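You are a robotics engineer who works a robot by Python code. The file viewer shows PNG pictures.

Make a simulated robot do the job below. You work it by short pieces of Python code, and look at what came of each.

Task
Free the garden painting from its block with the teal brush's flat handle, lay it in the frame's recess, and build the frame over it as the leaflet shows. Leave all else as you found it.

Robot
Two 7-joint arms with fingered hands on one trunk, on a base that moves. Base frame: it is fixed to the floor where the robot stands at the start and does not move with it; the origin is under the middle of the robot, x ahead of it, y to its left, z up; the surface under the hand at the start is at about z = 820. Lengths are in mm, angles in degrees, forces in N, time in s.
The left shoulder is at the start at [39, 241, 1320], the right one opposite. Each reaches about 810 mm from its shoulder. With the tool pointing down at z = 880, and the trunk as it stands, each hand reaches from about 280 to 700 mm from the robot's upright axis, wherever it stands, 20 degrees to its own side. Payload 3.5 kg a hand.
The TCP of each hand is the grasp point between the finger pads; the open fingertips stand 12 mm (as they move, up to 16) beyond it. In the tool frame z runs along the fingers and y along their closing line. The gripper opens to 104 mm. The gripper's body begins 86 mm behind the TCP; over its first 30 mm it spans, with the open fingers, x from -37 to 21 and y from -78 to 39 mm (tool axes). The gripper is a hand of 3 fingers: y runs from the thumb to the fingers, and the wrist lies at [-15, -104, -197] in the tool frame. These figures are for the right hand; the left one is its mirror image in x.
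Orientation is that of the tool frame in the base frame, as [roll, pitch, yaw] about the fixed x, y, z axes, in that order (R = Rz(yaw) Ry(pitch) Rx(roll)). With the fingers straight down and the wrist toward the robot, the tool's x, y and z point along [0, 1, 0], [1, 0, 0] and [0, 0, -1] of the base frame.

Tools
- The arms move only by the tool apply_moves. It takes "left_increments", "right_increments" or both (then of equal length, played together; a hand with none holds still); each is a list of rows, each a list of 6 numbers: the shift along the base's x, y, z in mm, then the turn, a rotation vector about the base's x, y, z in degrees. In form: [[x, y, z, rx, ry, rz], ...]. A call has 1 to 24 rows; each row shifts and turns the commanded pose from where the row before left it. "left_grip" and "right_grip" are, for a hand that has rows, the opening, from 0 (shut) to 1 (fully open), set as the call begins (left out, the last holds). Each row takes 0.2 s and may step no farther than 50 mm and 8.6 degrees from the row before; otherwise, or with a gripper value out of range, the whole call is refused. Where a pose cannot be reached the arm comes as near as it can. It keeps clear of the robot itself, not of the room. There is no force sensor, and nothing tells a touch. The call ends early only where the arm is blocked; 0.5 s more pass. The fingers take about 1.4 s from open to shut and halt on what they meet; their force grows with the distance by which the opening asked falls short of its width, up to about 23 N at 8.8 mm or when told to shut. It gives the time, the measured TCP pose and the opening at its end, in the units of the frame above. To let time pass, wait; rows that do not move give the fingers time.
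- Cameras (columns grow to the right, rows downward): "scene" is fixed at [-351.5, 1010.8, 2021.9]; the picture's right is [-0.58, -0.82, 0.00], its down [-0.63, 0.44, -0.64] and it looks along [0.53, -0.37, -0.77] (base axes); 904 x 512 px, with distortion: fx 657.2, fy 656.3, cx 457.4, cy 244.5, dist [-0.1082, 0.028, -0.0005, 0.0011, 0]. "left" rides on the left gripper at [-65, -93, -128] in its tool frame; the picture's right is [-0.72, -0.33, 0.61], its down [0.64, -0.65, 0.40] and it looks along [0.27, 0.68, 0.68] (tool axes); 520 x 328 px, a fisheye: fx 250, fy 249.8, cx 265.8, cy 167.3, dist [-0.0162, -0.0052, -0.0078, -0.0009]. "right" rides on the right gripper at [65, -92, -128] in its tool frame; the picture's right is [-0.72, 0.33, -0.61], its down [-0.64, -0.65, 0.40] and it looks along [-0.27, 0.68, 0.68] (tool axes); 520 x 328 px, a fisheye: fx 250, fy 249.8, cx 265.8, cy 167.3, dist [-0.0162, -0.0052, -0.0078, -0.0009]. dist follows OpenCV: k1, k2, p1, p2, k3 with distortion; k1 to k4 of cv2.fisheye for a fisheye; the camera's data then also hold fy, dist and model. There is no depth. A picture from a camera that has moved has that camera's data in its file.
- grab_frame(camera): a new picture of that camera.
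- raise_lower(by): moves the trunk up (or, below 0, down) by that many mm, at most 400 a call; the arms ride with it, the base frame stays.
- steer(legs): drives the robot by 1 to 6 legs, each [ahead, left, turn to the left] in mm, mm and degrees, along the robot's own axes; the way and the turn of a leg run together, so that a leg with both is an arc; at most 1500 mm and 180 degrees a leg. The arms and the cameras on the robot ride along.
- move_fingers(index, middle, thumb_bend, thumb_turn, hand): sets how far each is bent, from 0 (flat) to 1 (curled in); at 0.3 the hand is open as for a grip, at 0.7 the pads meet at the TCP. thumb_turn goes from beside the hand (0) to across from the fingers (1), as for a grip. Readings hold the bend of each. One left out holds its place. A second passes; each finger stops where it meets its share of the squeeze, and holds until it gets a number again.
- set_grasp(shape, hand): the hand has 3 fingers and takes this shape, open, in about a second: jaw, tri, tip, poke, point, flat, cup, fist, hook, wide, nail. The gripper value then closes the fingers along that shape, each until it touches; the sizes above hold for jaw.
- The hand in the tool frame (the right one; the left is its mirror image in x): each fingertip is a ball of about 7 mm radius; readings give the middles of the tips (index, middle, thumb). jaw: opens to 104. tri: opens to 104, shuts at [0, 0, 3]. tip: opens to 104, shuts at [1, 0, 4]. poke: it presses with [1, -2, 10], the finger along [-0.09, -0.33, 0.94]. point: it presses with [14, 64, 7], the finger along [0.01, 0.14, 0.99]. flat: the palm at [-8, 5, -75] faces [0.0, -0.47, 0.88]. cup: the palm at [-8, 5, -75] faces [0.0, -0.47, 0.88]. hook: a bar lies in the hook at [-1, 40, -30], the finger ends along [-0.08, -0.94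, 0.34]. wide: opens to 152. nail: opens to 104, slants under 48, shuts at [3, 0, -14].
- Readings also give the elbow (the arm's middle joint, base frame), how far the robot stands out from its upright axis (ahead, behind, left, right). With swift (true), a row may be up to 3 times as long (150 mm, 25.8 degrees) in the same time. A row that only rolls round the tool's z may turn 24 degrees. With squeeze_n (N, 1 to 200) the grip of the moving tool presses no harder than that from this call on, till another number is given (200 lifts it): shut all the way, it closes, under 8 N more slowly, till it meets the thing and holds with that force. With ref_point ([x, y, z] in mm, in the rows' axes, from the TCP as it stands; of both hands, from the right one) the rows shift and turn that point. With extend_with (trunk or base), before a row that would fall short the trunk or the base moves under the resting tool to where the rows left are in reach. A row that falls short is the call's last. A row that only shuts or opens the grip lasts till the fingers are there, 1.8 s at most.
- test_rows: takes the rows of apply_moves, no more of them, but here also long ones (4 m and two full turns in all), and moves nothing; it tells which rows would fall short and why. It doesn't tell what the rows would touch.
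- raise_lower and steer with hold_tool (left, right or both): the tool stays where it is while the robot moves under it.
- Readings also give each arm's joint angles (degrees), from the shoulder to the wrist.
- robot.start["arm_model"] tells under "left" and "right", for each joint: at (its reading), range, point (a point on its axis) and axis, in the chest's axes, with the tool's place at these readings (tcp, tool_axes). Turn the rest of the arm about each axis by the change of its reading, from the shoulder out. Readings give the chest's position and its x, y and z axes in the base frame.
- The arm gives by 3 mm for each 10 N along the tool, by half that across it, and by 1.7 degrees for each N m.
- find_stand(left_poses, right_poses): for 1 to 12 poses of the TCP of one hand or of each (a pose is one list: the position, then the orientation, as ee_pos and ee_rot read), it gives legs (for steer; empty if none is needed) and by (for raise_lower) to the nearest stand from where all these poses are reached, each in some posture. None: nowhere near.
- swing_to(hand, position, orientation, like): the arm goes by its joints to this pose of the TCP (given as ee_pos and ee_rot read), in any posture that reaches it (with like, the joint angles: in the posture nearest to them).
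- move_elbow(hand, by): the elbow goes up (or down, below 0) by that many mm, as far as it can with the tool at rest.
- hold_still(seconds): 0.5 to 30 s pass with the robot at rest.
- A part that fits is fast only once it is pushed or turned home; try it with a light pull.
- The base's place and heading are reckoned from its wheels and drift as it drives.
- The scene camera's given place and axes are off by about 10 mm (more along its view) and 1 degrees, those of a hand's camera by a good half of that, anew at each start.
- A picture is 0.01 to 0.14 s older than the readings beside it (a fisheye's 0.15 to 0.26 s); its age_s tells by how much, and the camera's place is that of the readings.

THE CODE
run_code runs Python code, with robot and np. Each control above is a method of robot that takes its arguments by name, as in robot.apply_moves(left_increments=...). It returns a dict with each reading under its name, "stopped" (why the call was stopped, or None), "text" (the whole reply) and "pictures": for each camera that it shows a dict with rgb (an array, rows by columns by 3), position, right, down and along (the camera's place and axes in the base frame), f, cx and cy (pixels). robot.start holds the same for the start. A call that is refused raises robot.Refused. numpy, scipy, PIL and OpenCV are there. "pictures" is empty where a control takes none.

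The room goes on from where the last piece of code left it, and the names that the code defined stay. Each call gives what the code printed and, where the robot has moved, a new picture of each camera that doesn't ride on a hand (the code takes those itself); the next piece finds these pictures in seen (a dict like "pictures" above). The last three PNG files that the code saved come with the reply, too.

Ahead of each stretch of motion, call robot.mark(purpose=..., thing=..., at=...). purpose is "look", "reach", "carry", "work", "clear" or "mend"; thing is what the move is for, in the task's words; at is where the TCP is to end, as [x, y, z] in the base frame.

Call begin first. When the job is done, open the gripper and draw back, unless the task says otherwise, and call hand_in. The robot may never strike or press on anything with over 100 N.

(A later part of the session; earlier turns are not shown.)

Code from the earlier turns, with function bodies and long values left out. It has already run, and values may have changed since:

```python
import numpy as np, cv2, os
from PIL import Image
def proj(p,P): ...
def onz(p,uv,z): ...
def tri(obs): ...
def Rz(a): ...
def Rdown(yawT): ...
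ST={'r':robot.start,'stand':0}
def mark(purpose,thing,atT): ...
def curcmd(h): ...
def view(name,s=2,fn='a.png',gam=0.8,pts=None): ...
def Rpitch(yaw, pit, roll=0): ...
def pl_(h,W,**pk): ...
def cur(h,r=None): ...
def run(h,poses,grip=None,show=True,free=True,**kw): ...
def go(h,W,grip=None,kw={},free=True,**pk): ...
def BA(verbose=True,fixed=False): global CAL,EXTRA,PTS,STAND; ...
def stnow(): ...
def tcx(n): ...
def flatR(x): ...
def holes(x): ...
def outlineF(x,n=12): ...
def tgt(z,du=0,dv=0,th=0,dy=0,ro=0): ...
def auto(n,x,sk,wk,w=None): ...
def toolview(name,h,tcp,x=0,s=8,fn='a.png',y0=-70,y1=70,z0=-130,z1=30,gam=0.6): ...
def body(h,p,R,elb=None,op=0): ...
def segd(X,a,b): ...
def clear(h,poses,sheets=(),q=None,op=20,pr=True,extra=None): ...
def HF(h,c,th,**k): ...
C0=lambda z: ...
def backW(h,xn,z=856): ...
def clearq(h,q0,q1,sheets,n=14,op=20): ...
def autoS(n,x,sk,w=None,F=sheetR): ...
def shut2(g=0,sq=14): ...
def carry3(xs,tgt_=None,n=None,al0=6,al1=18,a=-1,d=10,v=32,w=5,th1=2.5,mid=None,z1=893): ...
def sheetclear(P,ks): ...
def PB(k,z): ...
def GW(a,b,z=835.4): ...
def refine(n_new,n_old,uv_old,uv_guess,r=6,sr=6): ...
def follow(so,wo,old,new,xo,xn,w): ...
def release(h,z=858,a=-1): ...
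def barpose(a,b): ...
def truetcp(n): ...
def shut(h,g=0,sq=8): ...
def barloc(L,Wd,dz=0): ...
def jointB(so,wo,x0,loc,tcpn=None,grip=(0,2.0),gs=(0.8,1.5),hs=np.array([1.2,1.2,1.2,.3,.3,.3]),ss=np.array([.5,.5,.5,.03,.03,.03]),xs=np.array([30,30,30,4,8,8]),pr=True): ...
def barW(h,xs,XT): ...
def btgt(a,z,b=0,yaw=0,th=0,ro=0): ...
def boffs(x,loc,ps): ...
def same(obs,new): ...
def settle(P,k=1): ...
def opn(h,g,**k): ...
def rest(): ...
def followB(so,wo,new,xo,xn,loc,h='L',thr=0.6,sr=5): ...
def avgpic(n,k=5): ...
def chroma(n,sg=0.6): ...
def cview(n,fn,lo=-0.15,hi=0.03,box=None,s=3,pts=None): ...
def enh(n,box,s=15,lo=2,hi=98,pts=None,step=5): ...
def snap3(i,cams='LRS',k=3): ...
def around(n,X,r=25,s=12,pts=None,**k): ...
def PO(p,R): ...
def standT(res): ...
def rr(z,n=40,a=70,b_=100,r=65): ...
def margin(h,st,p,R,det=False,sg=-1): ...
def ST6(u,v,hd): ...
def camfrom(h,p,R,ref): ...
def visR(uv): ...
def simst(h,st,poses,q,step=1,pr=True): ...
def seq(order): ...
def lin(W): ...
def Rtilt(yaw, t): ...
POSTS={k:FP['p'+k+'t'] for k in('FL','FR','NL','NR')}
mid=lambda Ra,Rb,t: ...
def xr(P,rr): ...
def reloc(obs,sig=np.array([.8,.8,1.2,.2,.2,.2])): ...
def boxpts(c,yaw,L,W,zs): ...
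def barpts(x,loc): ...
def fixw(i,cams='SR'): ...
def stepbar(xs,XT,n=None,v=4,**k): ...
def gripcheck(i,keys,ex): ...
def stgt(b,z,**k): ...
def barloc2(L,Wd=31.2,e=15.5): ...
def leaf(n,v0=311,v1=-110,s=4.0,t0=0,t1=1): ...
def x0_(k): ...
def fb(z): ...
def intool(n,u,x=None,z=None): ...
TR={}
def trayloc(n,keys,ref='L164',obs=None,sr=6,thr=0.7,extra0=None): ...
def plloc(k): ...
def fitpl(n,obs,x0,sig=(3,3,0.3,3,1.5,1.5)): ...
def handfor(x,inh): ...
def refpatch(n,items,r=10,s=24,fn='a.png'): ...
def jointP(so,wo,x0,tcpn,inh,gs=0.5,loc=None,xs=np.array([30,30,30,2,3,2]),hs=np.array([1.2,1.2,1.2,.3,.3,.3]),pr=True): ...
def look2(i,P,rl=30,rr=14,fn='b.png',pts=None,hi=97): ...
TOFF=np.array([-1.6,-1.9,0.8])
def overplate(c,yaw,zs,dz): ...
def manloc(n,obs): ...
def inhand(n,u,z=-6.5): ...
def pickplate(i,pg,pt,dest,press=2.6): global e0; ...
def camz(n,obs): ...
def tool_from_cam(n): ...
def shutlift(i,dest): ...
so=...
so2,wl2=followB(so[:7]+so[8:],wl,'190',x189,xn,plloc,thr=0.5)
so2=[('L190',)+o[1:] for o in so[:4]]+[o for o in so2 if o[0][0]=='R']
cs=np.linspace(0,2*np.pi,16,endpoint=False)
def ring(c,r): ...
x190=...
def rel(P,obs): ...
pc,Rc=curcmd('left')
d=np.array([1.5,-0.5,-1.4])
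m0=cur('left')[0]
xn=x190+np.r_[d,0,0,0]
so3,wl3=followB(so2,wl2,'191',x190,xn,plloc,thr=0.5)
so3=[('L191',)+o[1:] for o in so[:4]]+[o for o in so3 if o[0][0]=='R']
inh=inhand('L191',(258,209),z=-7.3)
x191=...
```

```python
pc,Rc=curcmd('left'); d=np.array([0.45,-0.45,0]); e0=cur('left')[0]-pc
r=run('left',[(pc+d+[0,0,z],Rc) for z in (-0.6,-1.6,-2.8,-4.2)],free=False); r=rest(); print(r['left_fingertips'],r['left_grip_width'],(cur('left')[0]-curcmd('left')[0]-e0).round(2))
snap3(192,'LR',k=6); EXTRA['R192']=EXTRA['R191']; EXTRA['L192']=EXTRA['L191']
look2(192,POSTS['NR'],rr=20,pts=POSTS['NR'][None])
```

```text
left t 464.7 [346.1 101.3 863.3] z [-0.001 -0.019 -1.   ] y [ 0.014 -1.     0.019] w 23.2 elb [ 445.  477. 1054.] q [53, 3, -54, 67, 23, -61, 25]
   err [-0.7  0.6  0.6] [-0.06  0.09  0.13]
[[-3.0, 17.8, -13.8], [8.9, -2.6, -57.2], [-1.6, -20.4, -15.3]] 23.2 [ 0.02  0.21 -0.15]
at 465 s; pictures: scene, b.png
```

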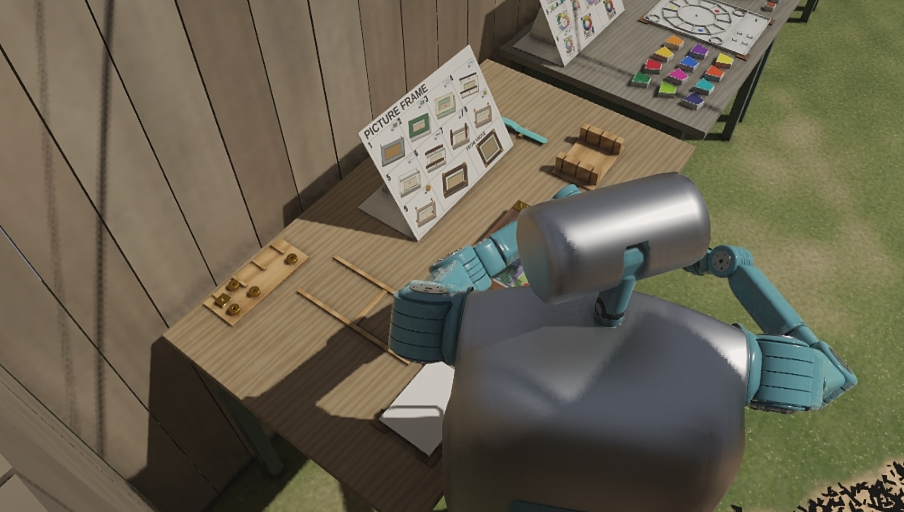

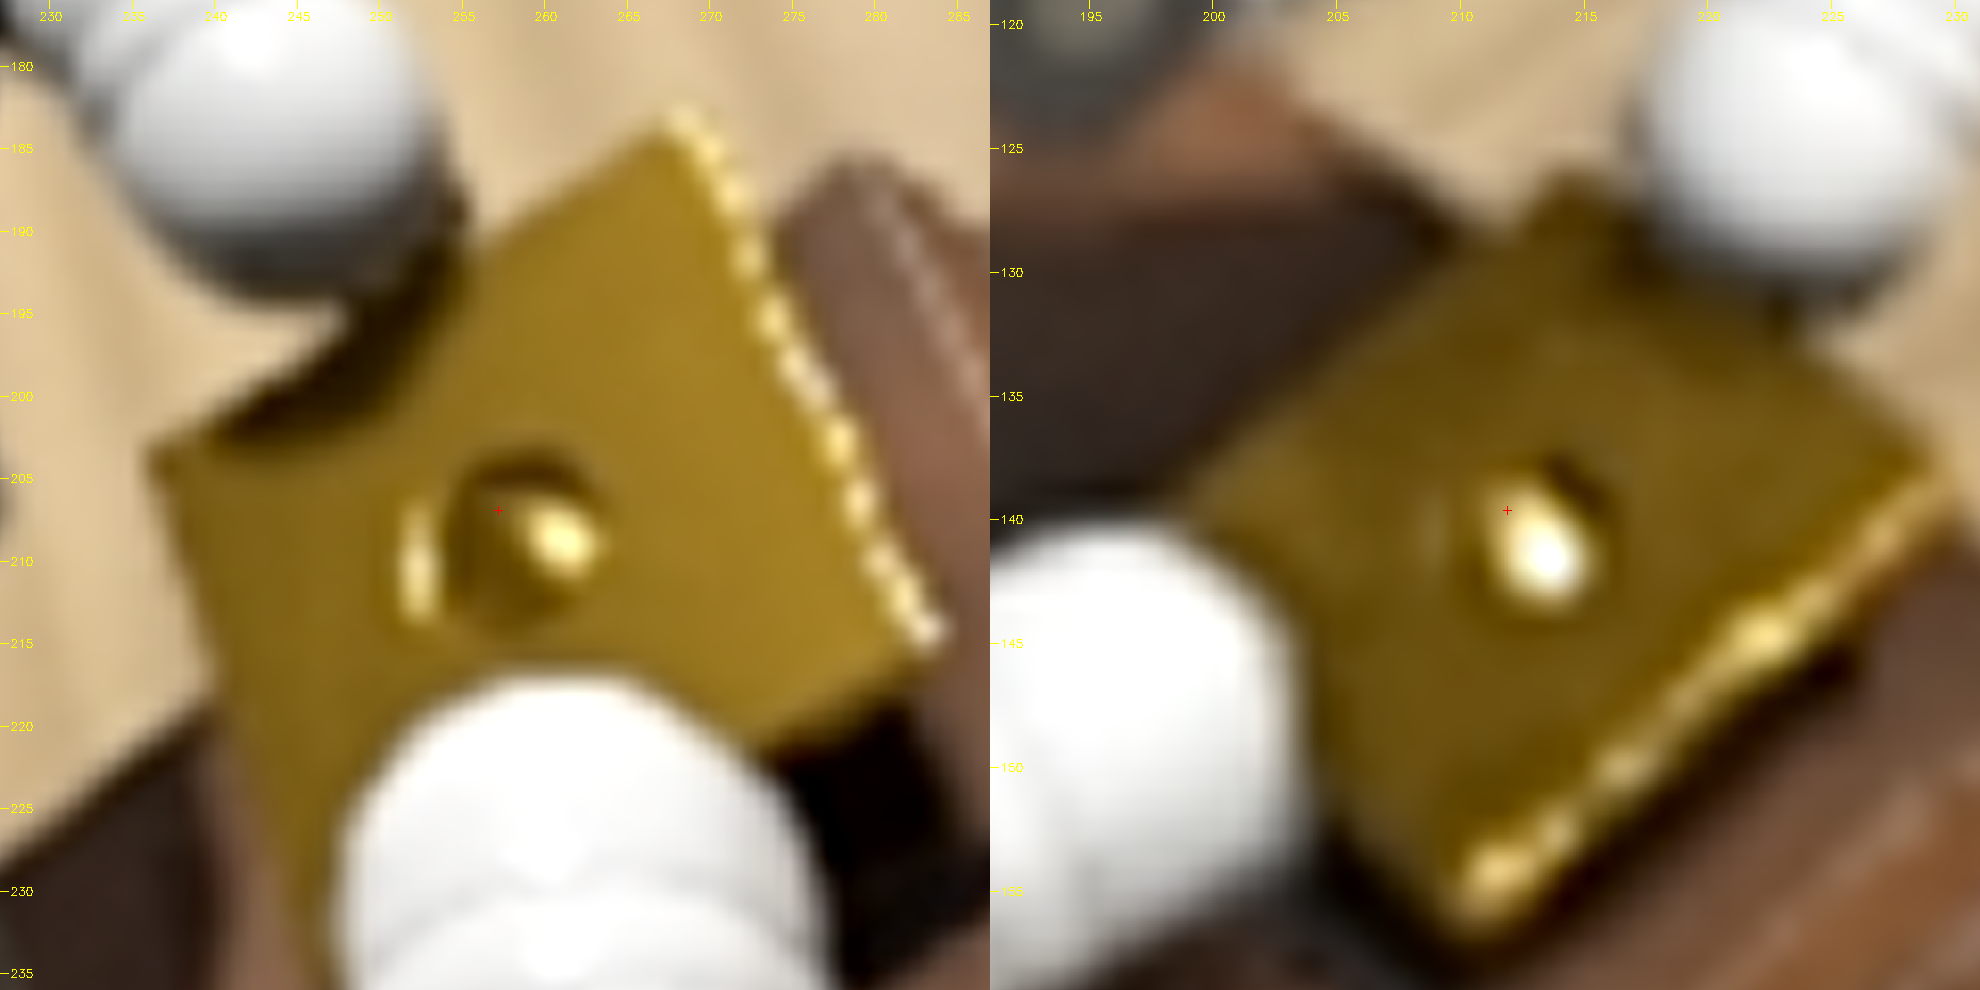

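```python
pc,Rc=curcmd('left')
r=run('left',[(pc+[0,0,z],Rz(a)@Rc) for z,a in ((-3.5,0.5),(-7.5,1.0),(-10.8,1.2),(-12.7,1.2))],free=False); print((cur('left')[0]-curcmd('left')[0]-e0).round(2))
mark('clear','corner plate',tuple(pc+[0,0,30]))
r=opn('left',0.2725)
snap3(193,'LR',k=6); EXTRA['R193']=EXTRA['R191']; EXTRA['L193']=EXTRA['L191']
look2(193,POSTS['NR']-[0,0,12],rl=40,rr=28)
Rg=Rpitch(3.2,0.5); pg=np.array([921.9,707.4,838.0])-Rg@np.array([-2.0,0.6,-7.6]); print(pg)
pc,Rc=curcmd('left'); q=ST['r']['left_joint angles']
W=[(pc+[0,0,44],Rc),((450,220,898),Rdown(-80)),((610,380,898),Rdown(-45)),((790,550,892),Rdown(-5)),(pg-TOFF+[0,0,40],Rg),(pg-TOFF+[0,0,7],Rg)]
P=pl_('left',W,rad=24,vend=8); print(len(P)); qq,m=simst('left',stnow(),P,q,step=3); print(m)
```

```text
left t 466.3 [346.8 101.6 851.1] z [-0.    -0.019 -1.   ] y [ 0.028 -0.999  0.019] w 23.2 elb [ 442.  477. 1047.] q [52, 2, -54, 65, 22, -60, 25]
   err [-0.   0.9  1.1] [-0.1   0.03 -0.27]
[0.76 0.51 0.38]
left t 467.2 [346.7 101.5 851. ] z [-0.001 -0.018 -1.   ] y [ 0.028 -0.999  0.018] w 28.7 elb [ 442.  477. 1047.] q [52, 2, -54, 65, 22, -59, 25]
  tips [[-3.7, 21.5, -14.2], [8.9, -2.6, -57.2], [-1.9, -21.8, -15.3]]
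[921.2555336  709.36709208 830.39505346]
26
   [347. 101. 871.] [53, 3, -53, 68, 22, -63, 26] sw 43 td 177 e 0.0 elb [ 443.  476. 1052.] wr [ 358.  209. 1066.]
   [418. 183. 897.] [46, 20, -49, 95, 24, -75, 31] sw 46 td 217 e 0.0 elb [ 512.  546. 1033.] wr [ 419.  289. 1093.]
   [503. 273. 898.] [34, 37, -40, 112, 23, -79, 42] sw 51 td 235 e 0.0 elb [ 559.  636. 1032.] wr [ 478.  376. 1095.]
   [591. 361. 898.] [21, 52, -28, 120, 23, -80, 56] sw 60 td 254 e 0.0 elb [ 587.  722. 1058.] wr [ 534.  450. 1095.]
   [680. 446. 896.] [3, 65, -13, 120, 26, -76, 72] sw 74 td 296 e 0.0 elb [ 603.  790. 1111.] wr [ 597.  511. 1093.]
   [770. 531. 893.] [-21, 75, 8, 111, 32, -69, 84] sw 87 td 349 e 0.0 elb [ 607.  826. 1162.] wr [ 670.  563. 1090.]
   [851. 625. 882.] [-37, 68, 28, 95, 36, -60, 72] sw 85 td 361 e 0.1 elb [ 585.  858. 1154.] wr [ 746.  642. 1079.]
   [917. 704. 870.] [-37, 69, 30, 75, 45, -48, 59] sw 87 td 362 e 0.0 elb [ 587.  857. 1156.] wr [ 810.  713. 1066.]
   [923. 711. 841.] [-29, 70, 19, 69, 46, -42, 59] sw 90 td 361 e 0.0 elb [ 591.  845. 1148.] wr [ 816.  720. 1037.]
   [923. 711. 837.] [-28, 69, 17, 68, 45, -42, 60] sw 90 td 361 e 0.1 elb [ 592.  844. 1146.] wr [ 816.  720. 1033.]
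[ 23.  42.  68. 177. -10.  -0.]
at 467 s; pictures: scene, b.png
```

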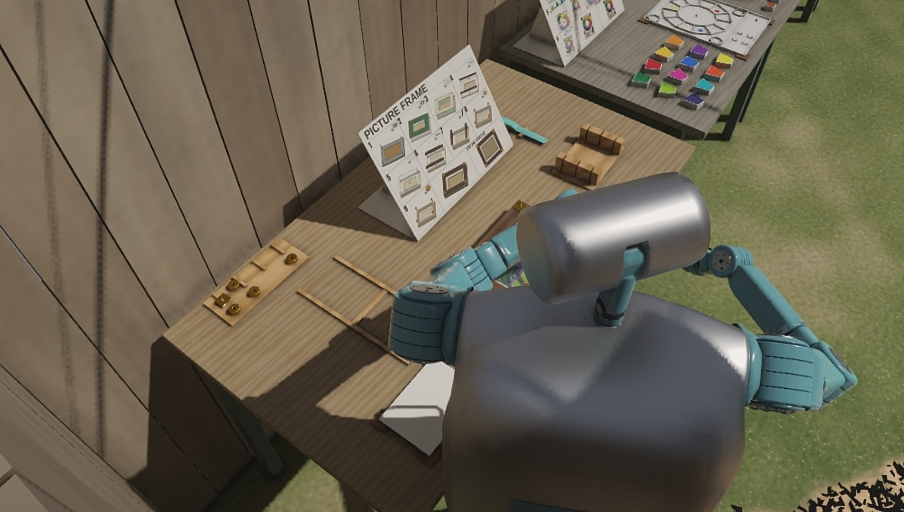

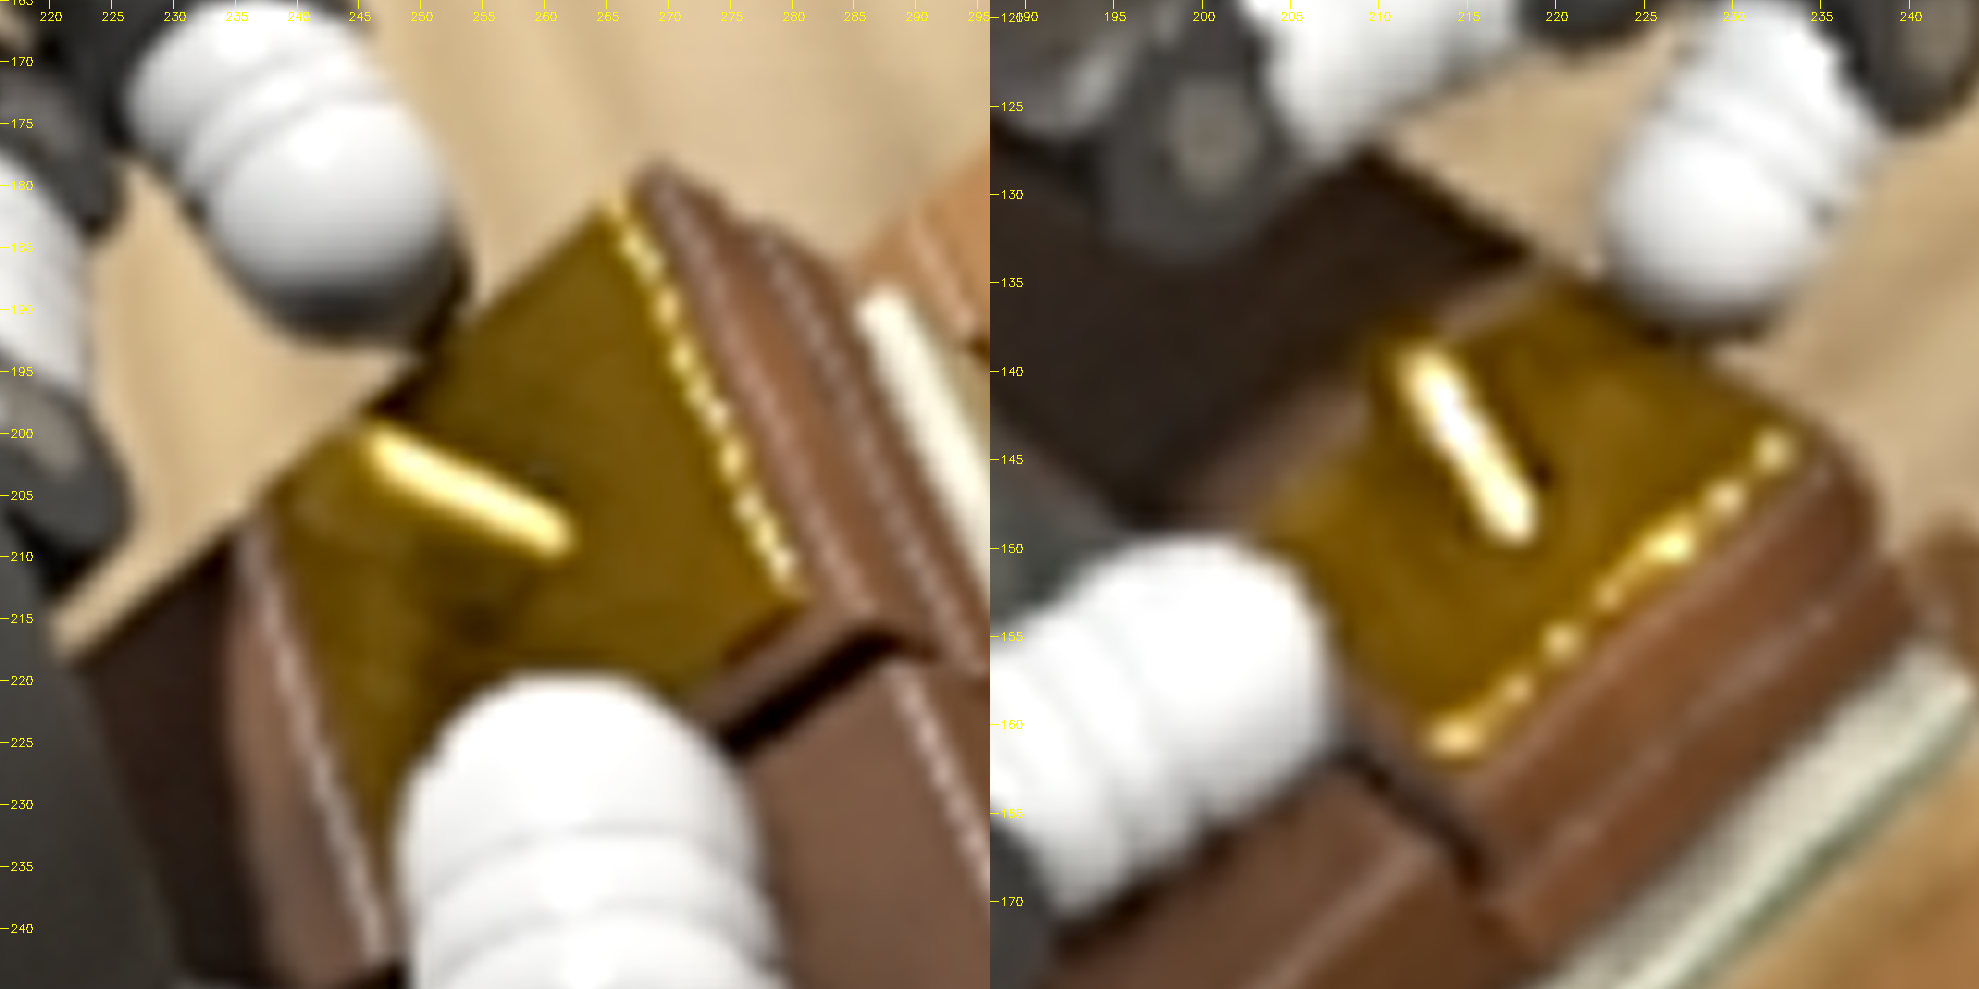

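```python
mark('reach','corner plate',tuple(pg))
r=run('left',P); r=rest(); print(r['left_fingertips'],r['left_grip_width'])
snap3(194,'L',k=6); view('L194',s=3,fn='a.png'); Image.fromarray(enh('L194',(215,95,385,300),s=9.5,lo=1,hi=97)).save('b.png')
EXTRA['L194']=EXTRA['L170']
TR['N1']=np.array([933.2,664.4,842.3]); TR['N2']=np.array([881.1,709.3,842.3])
for k in ['tFR','tNR','tFL','P3','P3FR','P3FL','P3NL','N4','N3','N1','N2','rg1NR','rg2NR','rg2NL','rg2FR']: print(k,proj(tcx('L194'),TR[k])[0].round(1),end=' ')
```

```text
left t 473.2 [922.7 710.3 837. ] z [ 0.009  0.005 -1.   ] y [0.998 0.054 0.009] w 28.8 elb [ 593.  841. 1148.] q [-29, 70, 17, 68, 46, -41, 61]
   err [-0.2 -1.6  0.6] [ 0.4  -0.04 -0.14]
[[-2.1, 21.0, -13.5], [9.0, -3.4, -47.8], [-2.6, -23.4, -15.0]] 28.8
tFR [448.5  20.7] tNR [541.1  90.2] tFL [231.3 198.4] P3 [263.9 210.9] P3FR [272.6 183.9] P3FL [244.4 208.1] P3NL [256.4 238.7] N4 [507.6  77.4] N3 [366.  207.7] N1 [304.1 157.6] N2 [277.2 266.1] rg1NR [476.4  54.9] rg2NR [422.8 104.9] rg2NL [415.1 111.6] rg2FR [382.7  72.1]
at 474 s; pictures: scene, a.png, b.png
```

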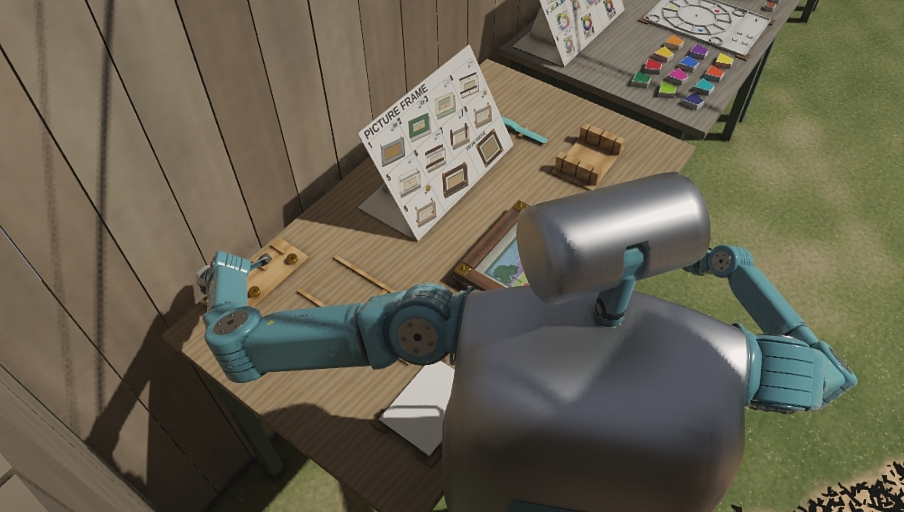

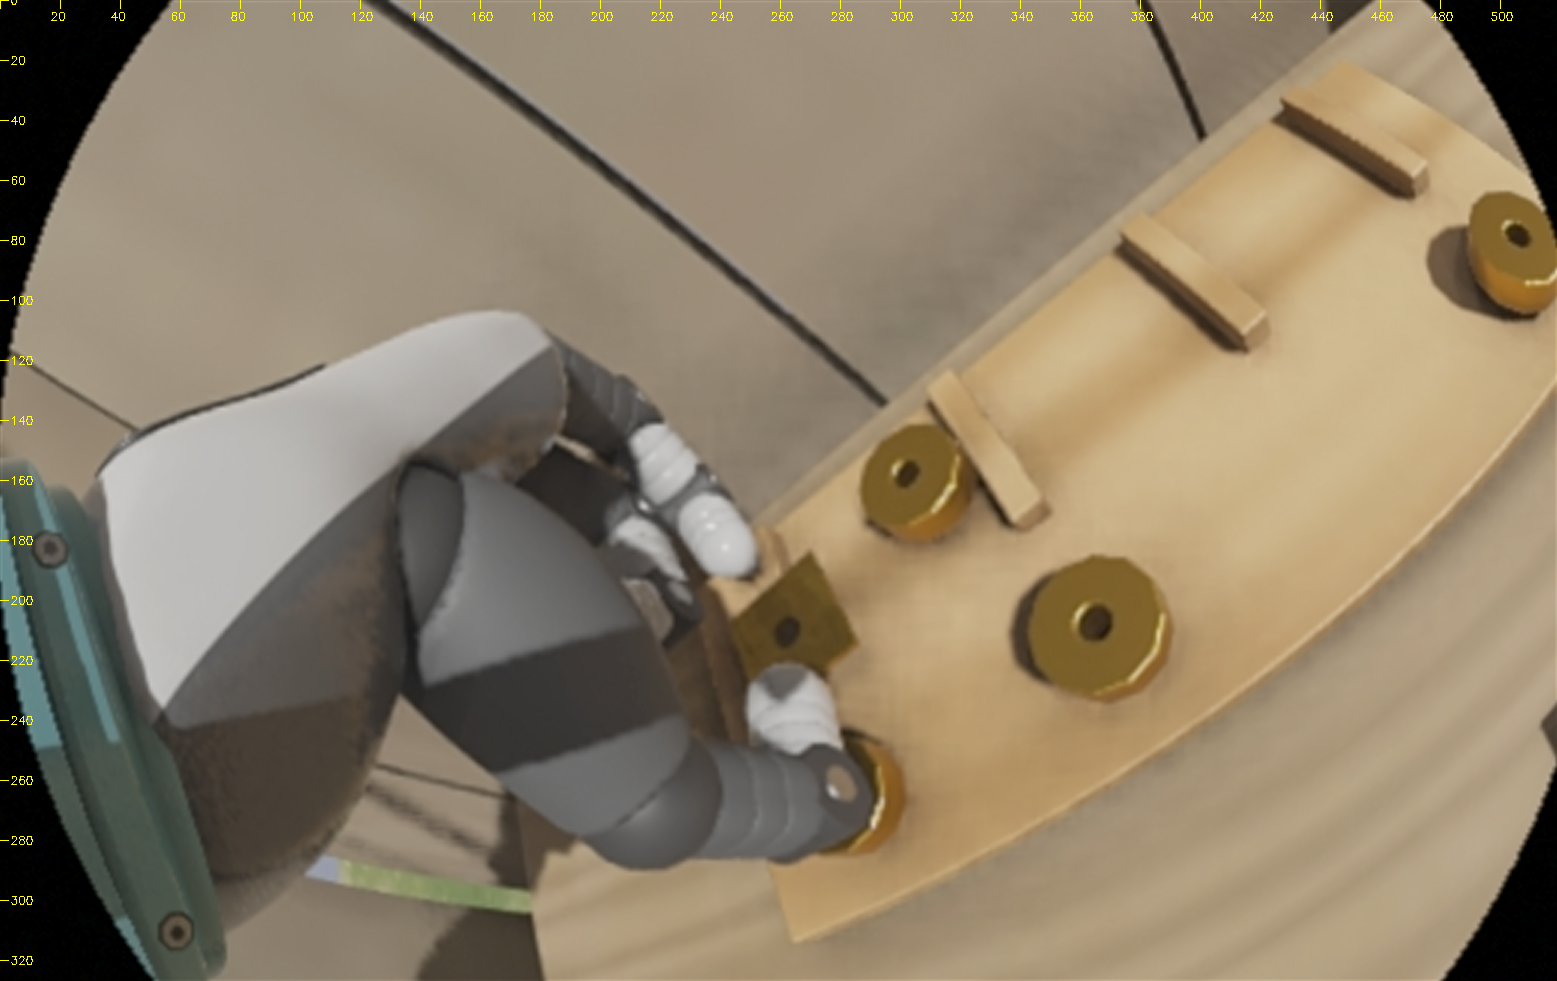

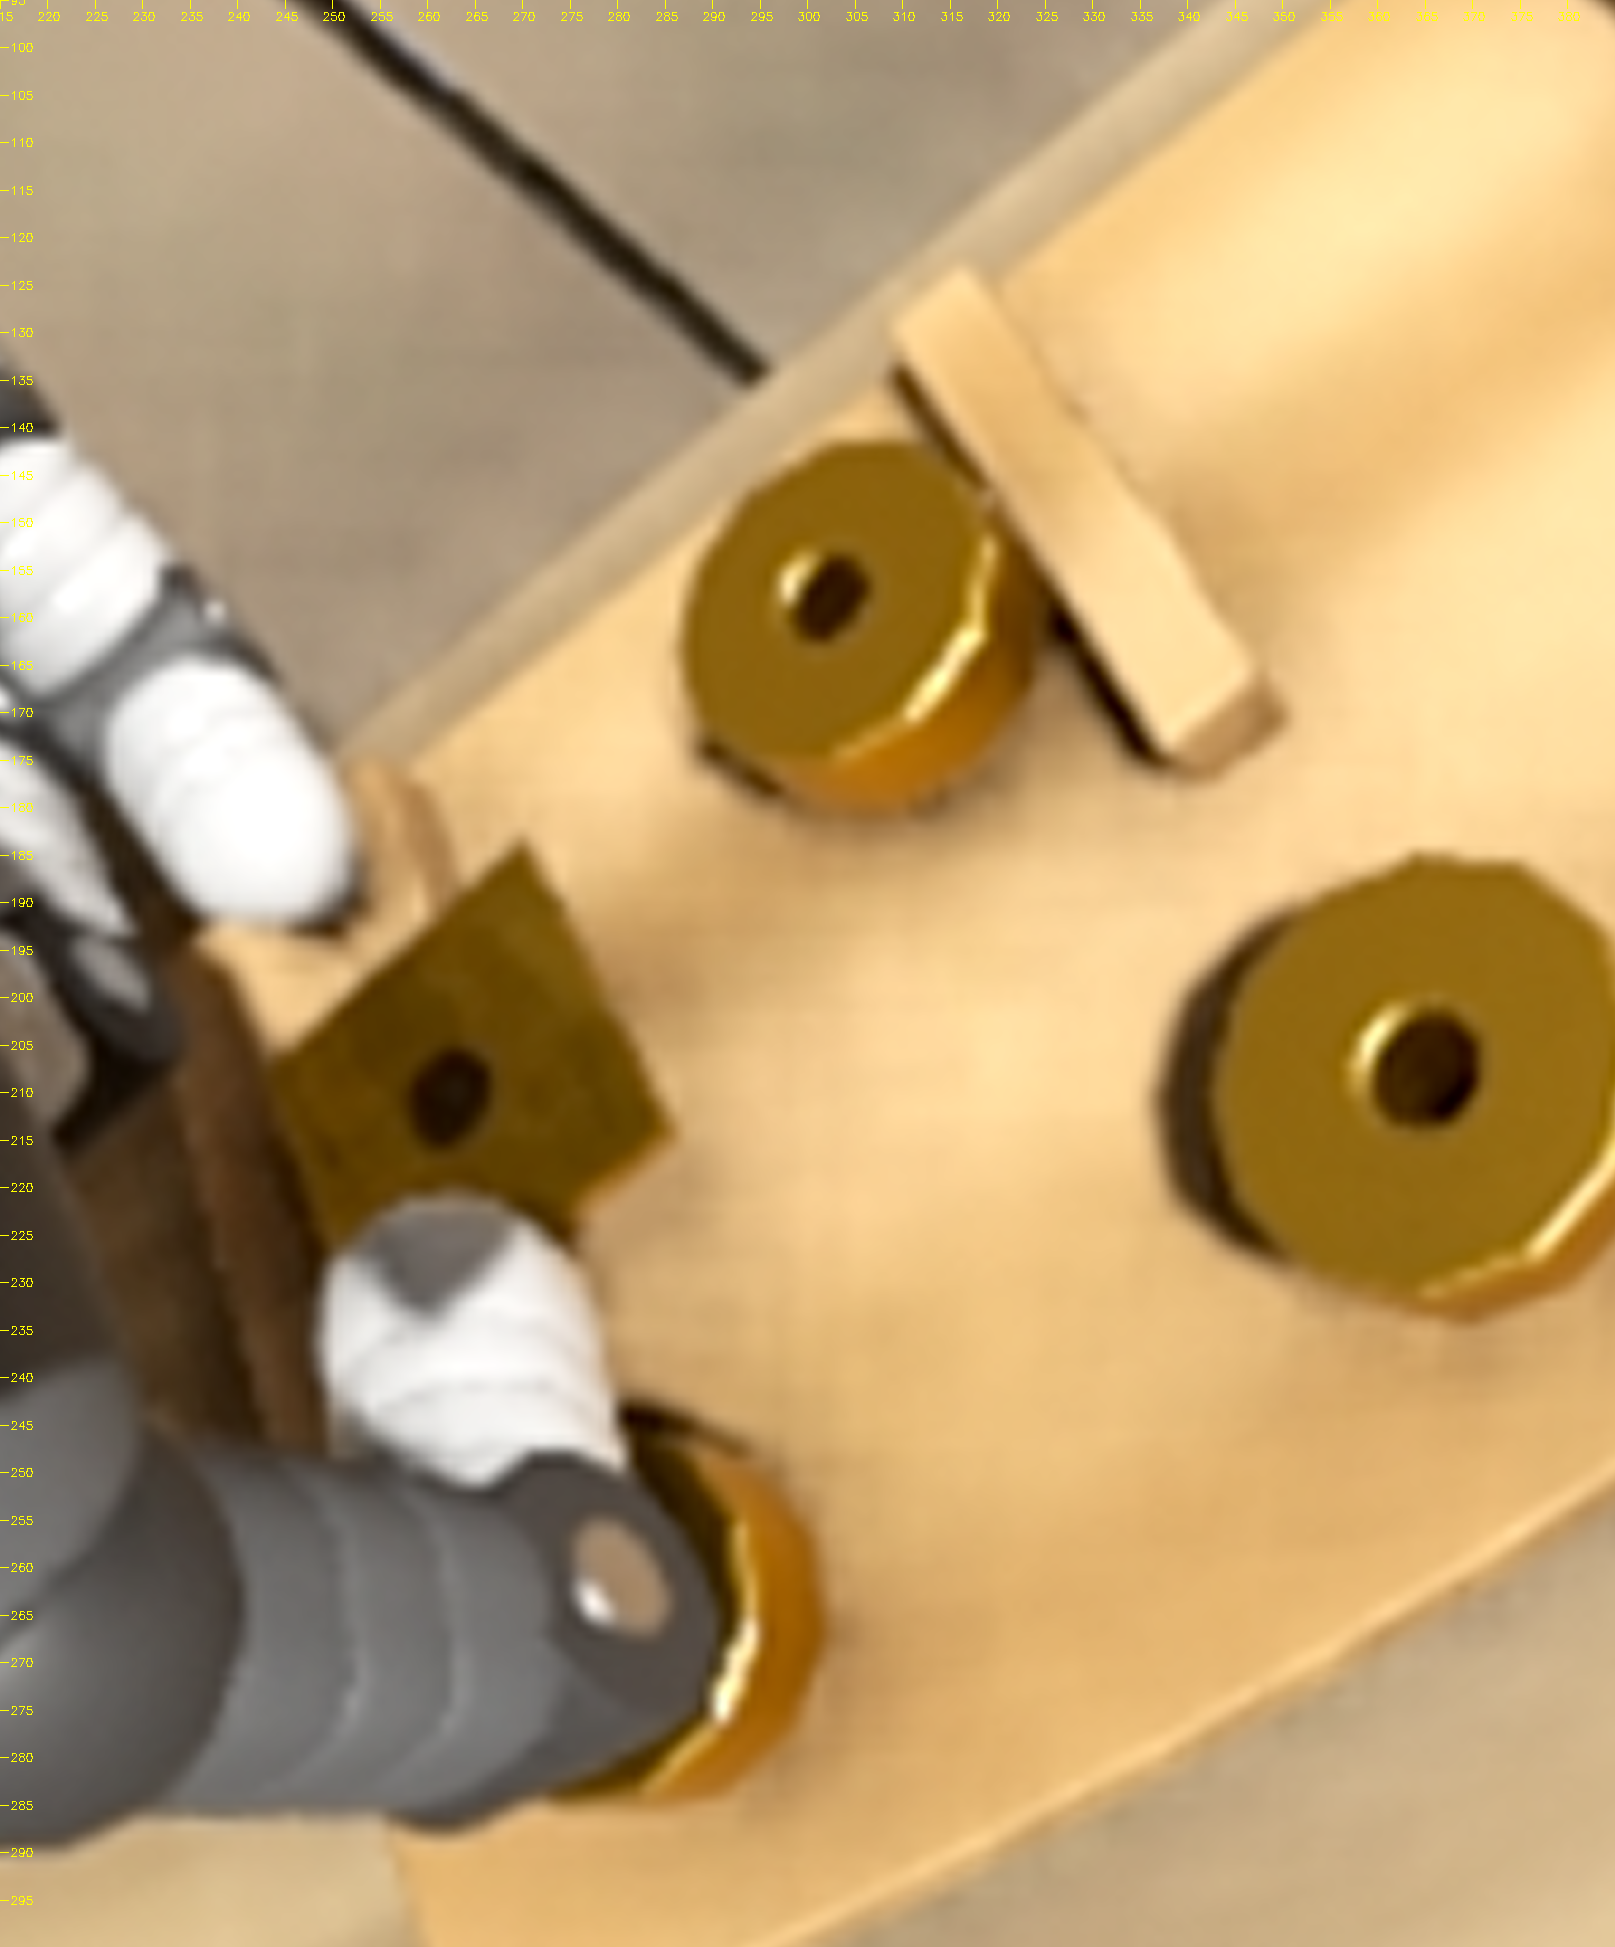

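```python
Image.fromarray(enh('L194',(365,10,519,125),s=12,lo=1,hi=99)).save('a.png')
```

```text
at 474 s; pictures: a.png
```

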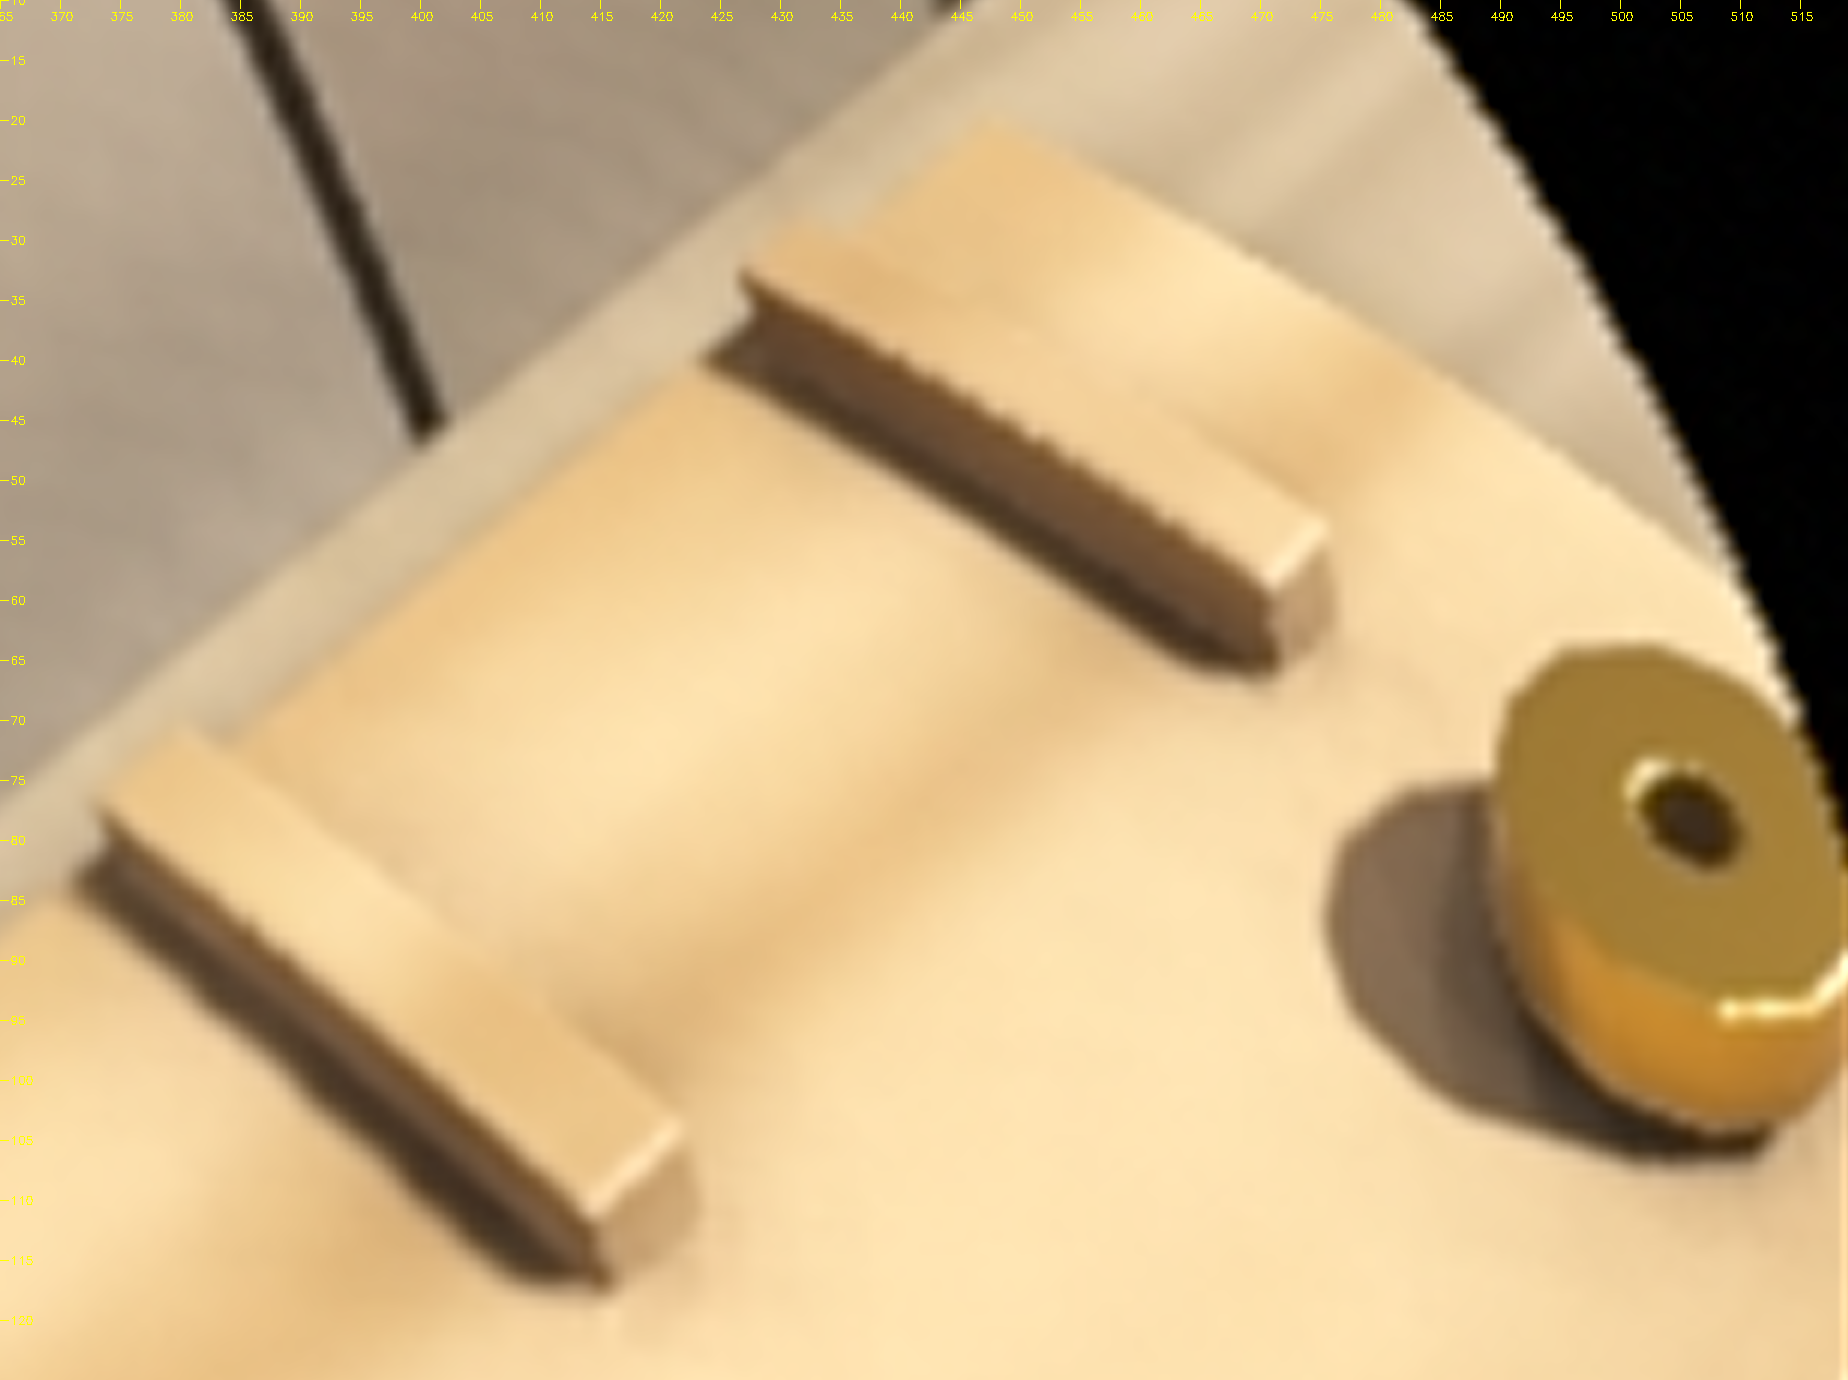

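```python
TR['N4']=np.array([880.1,529.6,842.3]); TR['N3']=np.array([881.4,649.3,842.2])
o194={'tFR':(447.7,19.5),'rg1NR':(475.7,53.7),'rg1NL':(470.8,58.9),'rg2NR':(422.2,104),'rg2NL':(414.2,111.3),'rg2FR':(380.2,70.7),'N4':(505.5,77.9),'N3':(364.4,207.2),'P3':(262.4,210.7),'P3FR':(270,183.2),'P3FL':(242.6,207.3)}
pt,Rt=manloc('L194',o194); c=tcx('L194')
X={k:onz(c,u,838)[0] for k,u in {'h':(262.1,210.5),'FR':(270,183.2),'FL':(242.6,207.3),'NR':(286,214)}.items()}; print({k:v.round(1).tolist() for k,v in X.items()})
a=X['FR']-X['NR']; b=X['FL']-X['FR']; print(np.degrees(np.arctan2(a[1],a[0])),np.degrees(np.arctan2(b[1],b[0]))-90,(X['FL']+X['NR'])/2)
print('N1',onz(c,(301.8,157.6),842.3),tri([(c,(301.8,157.6)),(tcx('S160'),(233.0,283.2))]))
print('ridge3',[onz(c,u,836.4)[0].round(1) for u in [(316.5,122.6),(309,129.5),(347.3,166),(338,174.2)]],'ridge4',[onz(c,u,836.4)[0].round(1) for u in [(255.5,175),(260.3,190.5)]])
print('N3 rim',[np.linalg.norm(onz(c,u,842.2)[0][:2]-TR['N3'][:2]).round(1) for u in [(364.5,184.7),(375.5,186.3),(343,210),(346,221.5),(364.5,231.5),(377,226.7)]])
print('N3 hole',[np.linalg.norm(onz(c,u,842.2)[0][:2]-TR['N3'][:2]).round(1) for u in [(365.5,201.3),(370.8,207),(364.5,213.8),(359.2,208.5)]])
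print('tNL',onz(c,(265,314),828.7))
```

```text
L194 extra [ 1.5  -0.67 -2.19  0.46 -0.42 -0.01] res 1.66
true [919.8 707.8 836.8] cmd [922.8 711.  836.7] off [-3.  -3.1  0.1] rot [0.04 0.57 0.01]
{'h': [922.1, 707.3, 838.0], 'FR': [936.5, 694.1, 838.0], 'FL': [934.7, 721.6, 838.0], 'NR': [909.0, 692.3, 838.0]}
3.884054577375602 3.781909480609073 [921.84892119 706.90010888 838.        ]
N1 [[932.99233114 664.93734745 842.3       ]] (array([932.41169007, 664.77903576, 842.97841759]), [array([0., 0.]), array([-0., -0.])])
ridge3 [array([954.1, 644.5, 836.4]), array([953.6, 651.6, 836.4]), array([911.1, 645.1, 836.4]), array([910.6, 652.4, 836.4])] ridge4 [array([952.8, 703.2, 836.4]), array([938.2, 704. , 836.4])]
N3 rim [np.float64(12.2), np.float64(12.1), np.float64(11.9), np.float64(11.9), np.float64(12.4), np.float64(12.5)]
N3 hole [np.float64(3.2), np.float64(3.4), np.float64(3.4), np.float64(2.9)]
tNL [[860.02782911 737.59609707 828.7       ]]
at 474 s; pictures: none, as the robot has not moved
```

```python
Rg=Rpitch(3.7,0.7); pg=np.array([922.0,707.2,838.0])-Rg@np.array([-2.0,0.6,-7.6]); d=pg-pt; print(d)
pc,Rc=curcmd('left'); e0=cur('left')[0]-pc
r=run('left',[(pc+[d[0],d[1],d[2]*0.45],Rg),(pc+d+[0,0,-0.5],Rg),(pc+d+[0,0,-2.6],Rg)],free=False); e=cur('left')[0]-curcmd('left')[0]-e0; print('contact',e.round(2))
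snap3(195,'L',k=6); Image.fromarray(enh('L195',(222,165,302,255),s=20,lo=1,hi=90)).save('b.png')
EXTRA['L195']=EXTRA['L194']; O=[]
for k,u in list(o194.items())+[('x1',(301.8,157.6)),('x2',(338,174.2)),('x3',(265,314))]:
    Xk=onz(tcx('L194'),u,TR[k][2] if k in TR else {'x1':842.3,'x2':836.4,'x3':828.7}[k])[0]
    g=proj(tcx('L195'),Xk)[0]; uv,sc=refine('L195','L194',u,g,r=5,sr=4)
    if sc>0.85: O.append((Xk,uv))
print(len(O)); camz('L195',O); p_,R_=tool_from_cam('L195'); print(p_.round(1),'pitch',np.degrees(R_[2,1]).round(2),'nail z idx/thumb',[((p_+R_@np.array([-2,y,-5.8]))[2]-836.4).round(2) for y in (16,-16)])
```

```text
[ 1.53708404  1.35334977 -6.45156781]
left t 474.6 [924.8 710.1 831.5] z [ 0.014 -0.003 -1.   ] y [0.998 0.063 0.014] w 28.8 elb [ 594.  841. 1144.] q [-26, 70, 14, 66, 45, -40, 61]
   err [ 0.5 -2.3  3.8] [-0.2  -0.11 -0.11]
contact [ 0.58 -1.45  3.4 ]
14
L195 extra [ 1.24 -0.27 -2.04  0.27 -0.33  0.1 ] res 2.6
[922.6 707.9 831. ] pitch 0.43 nail z idx/thumb [np.float64(0.56), np.float64(0.32)]
at 475 s; pictures: scene, b.png
```

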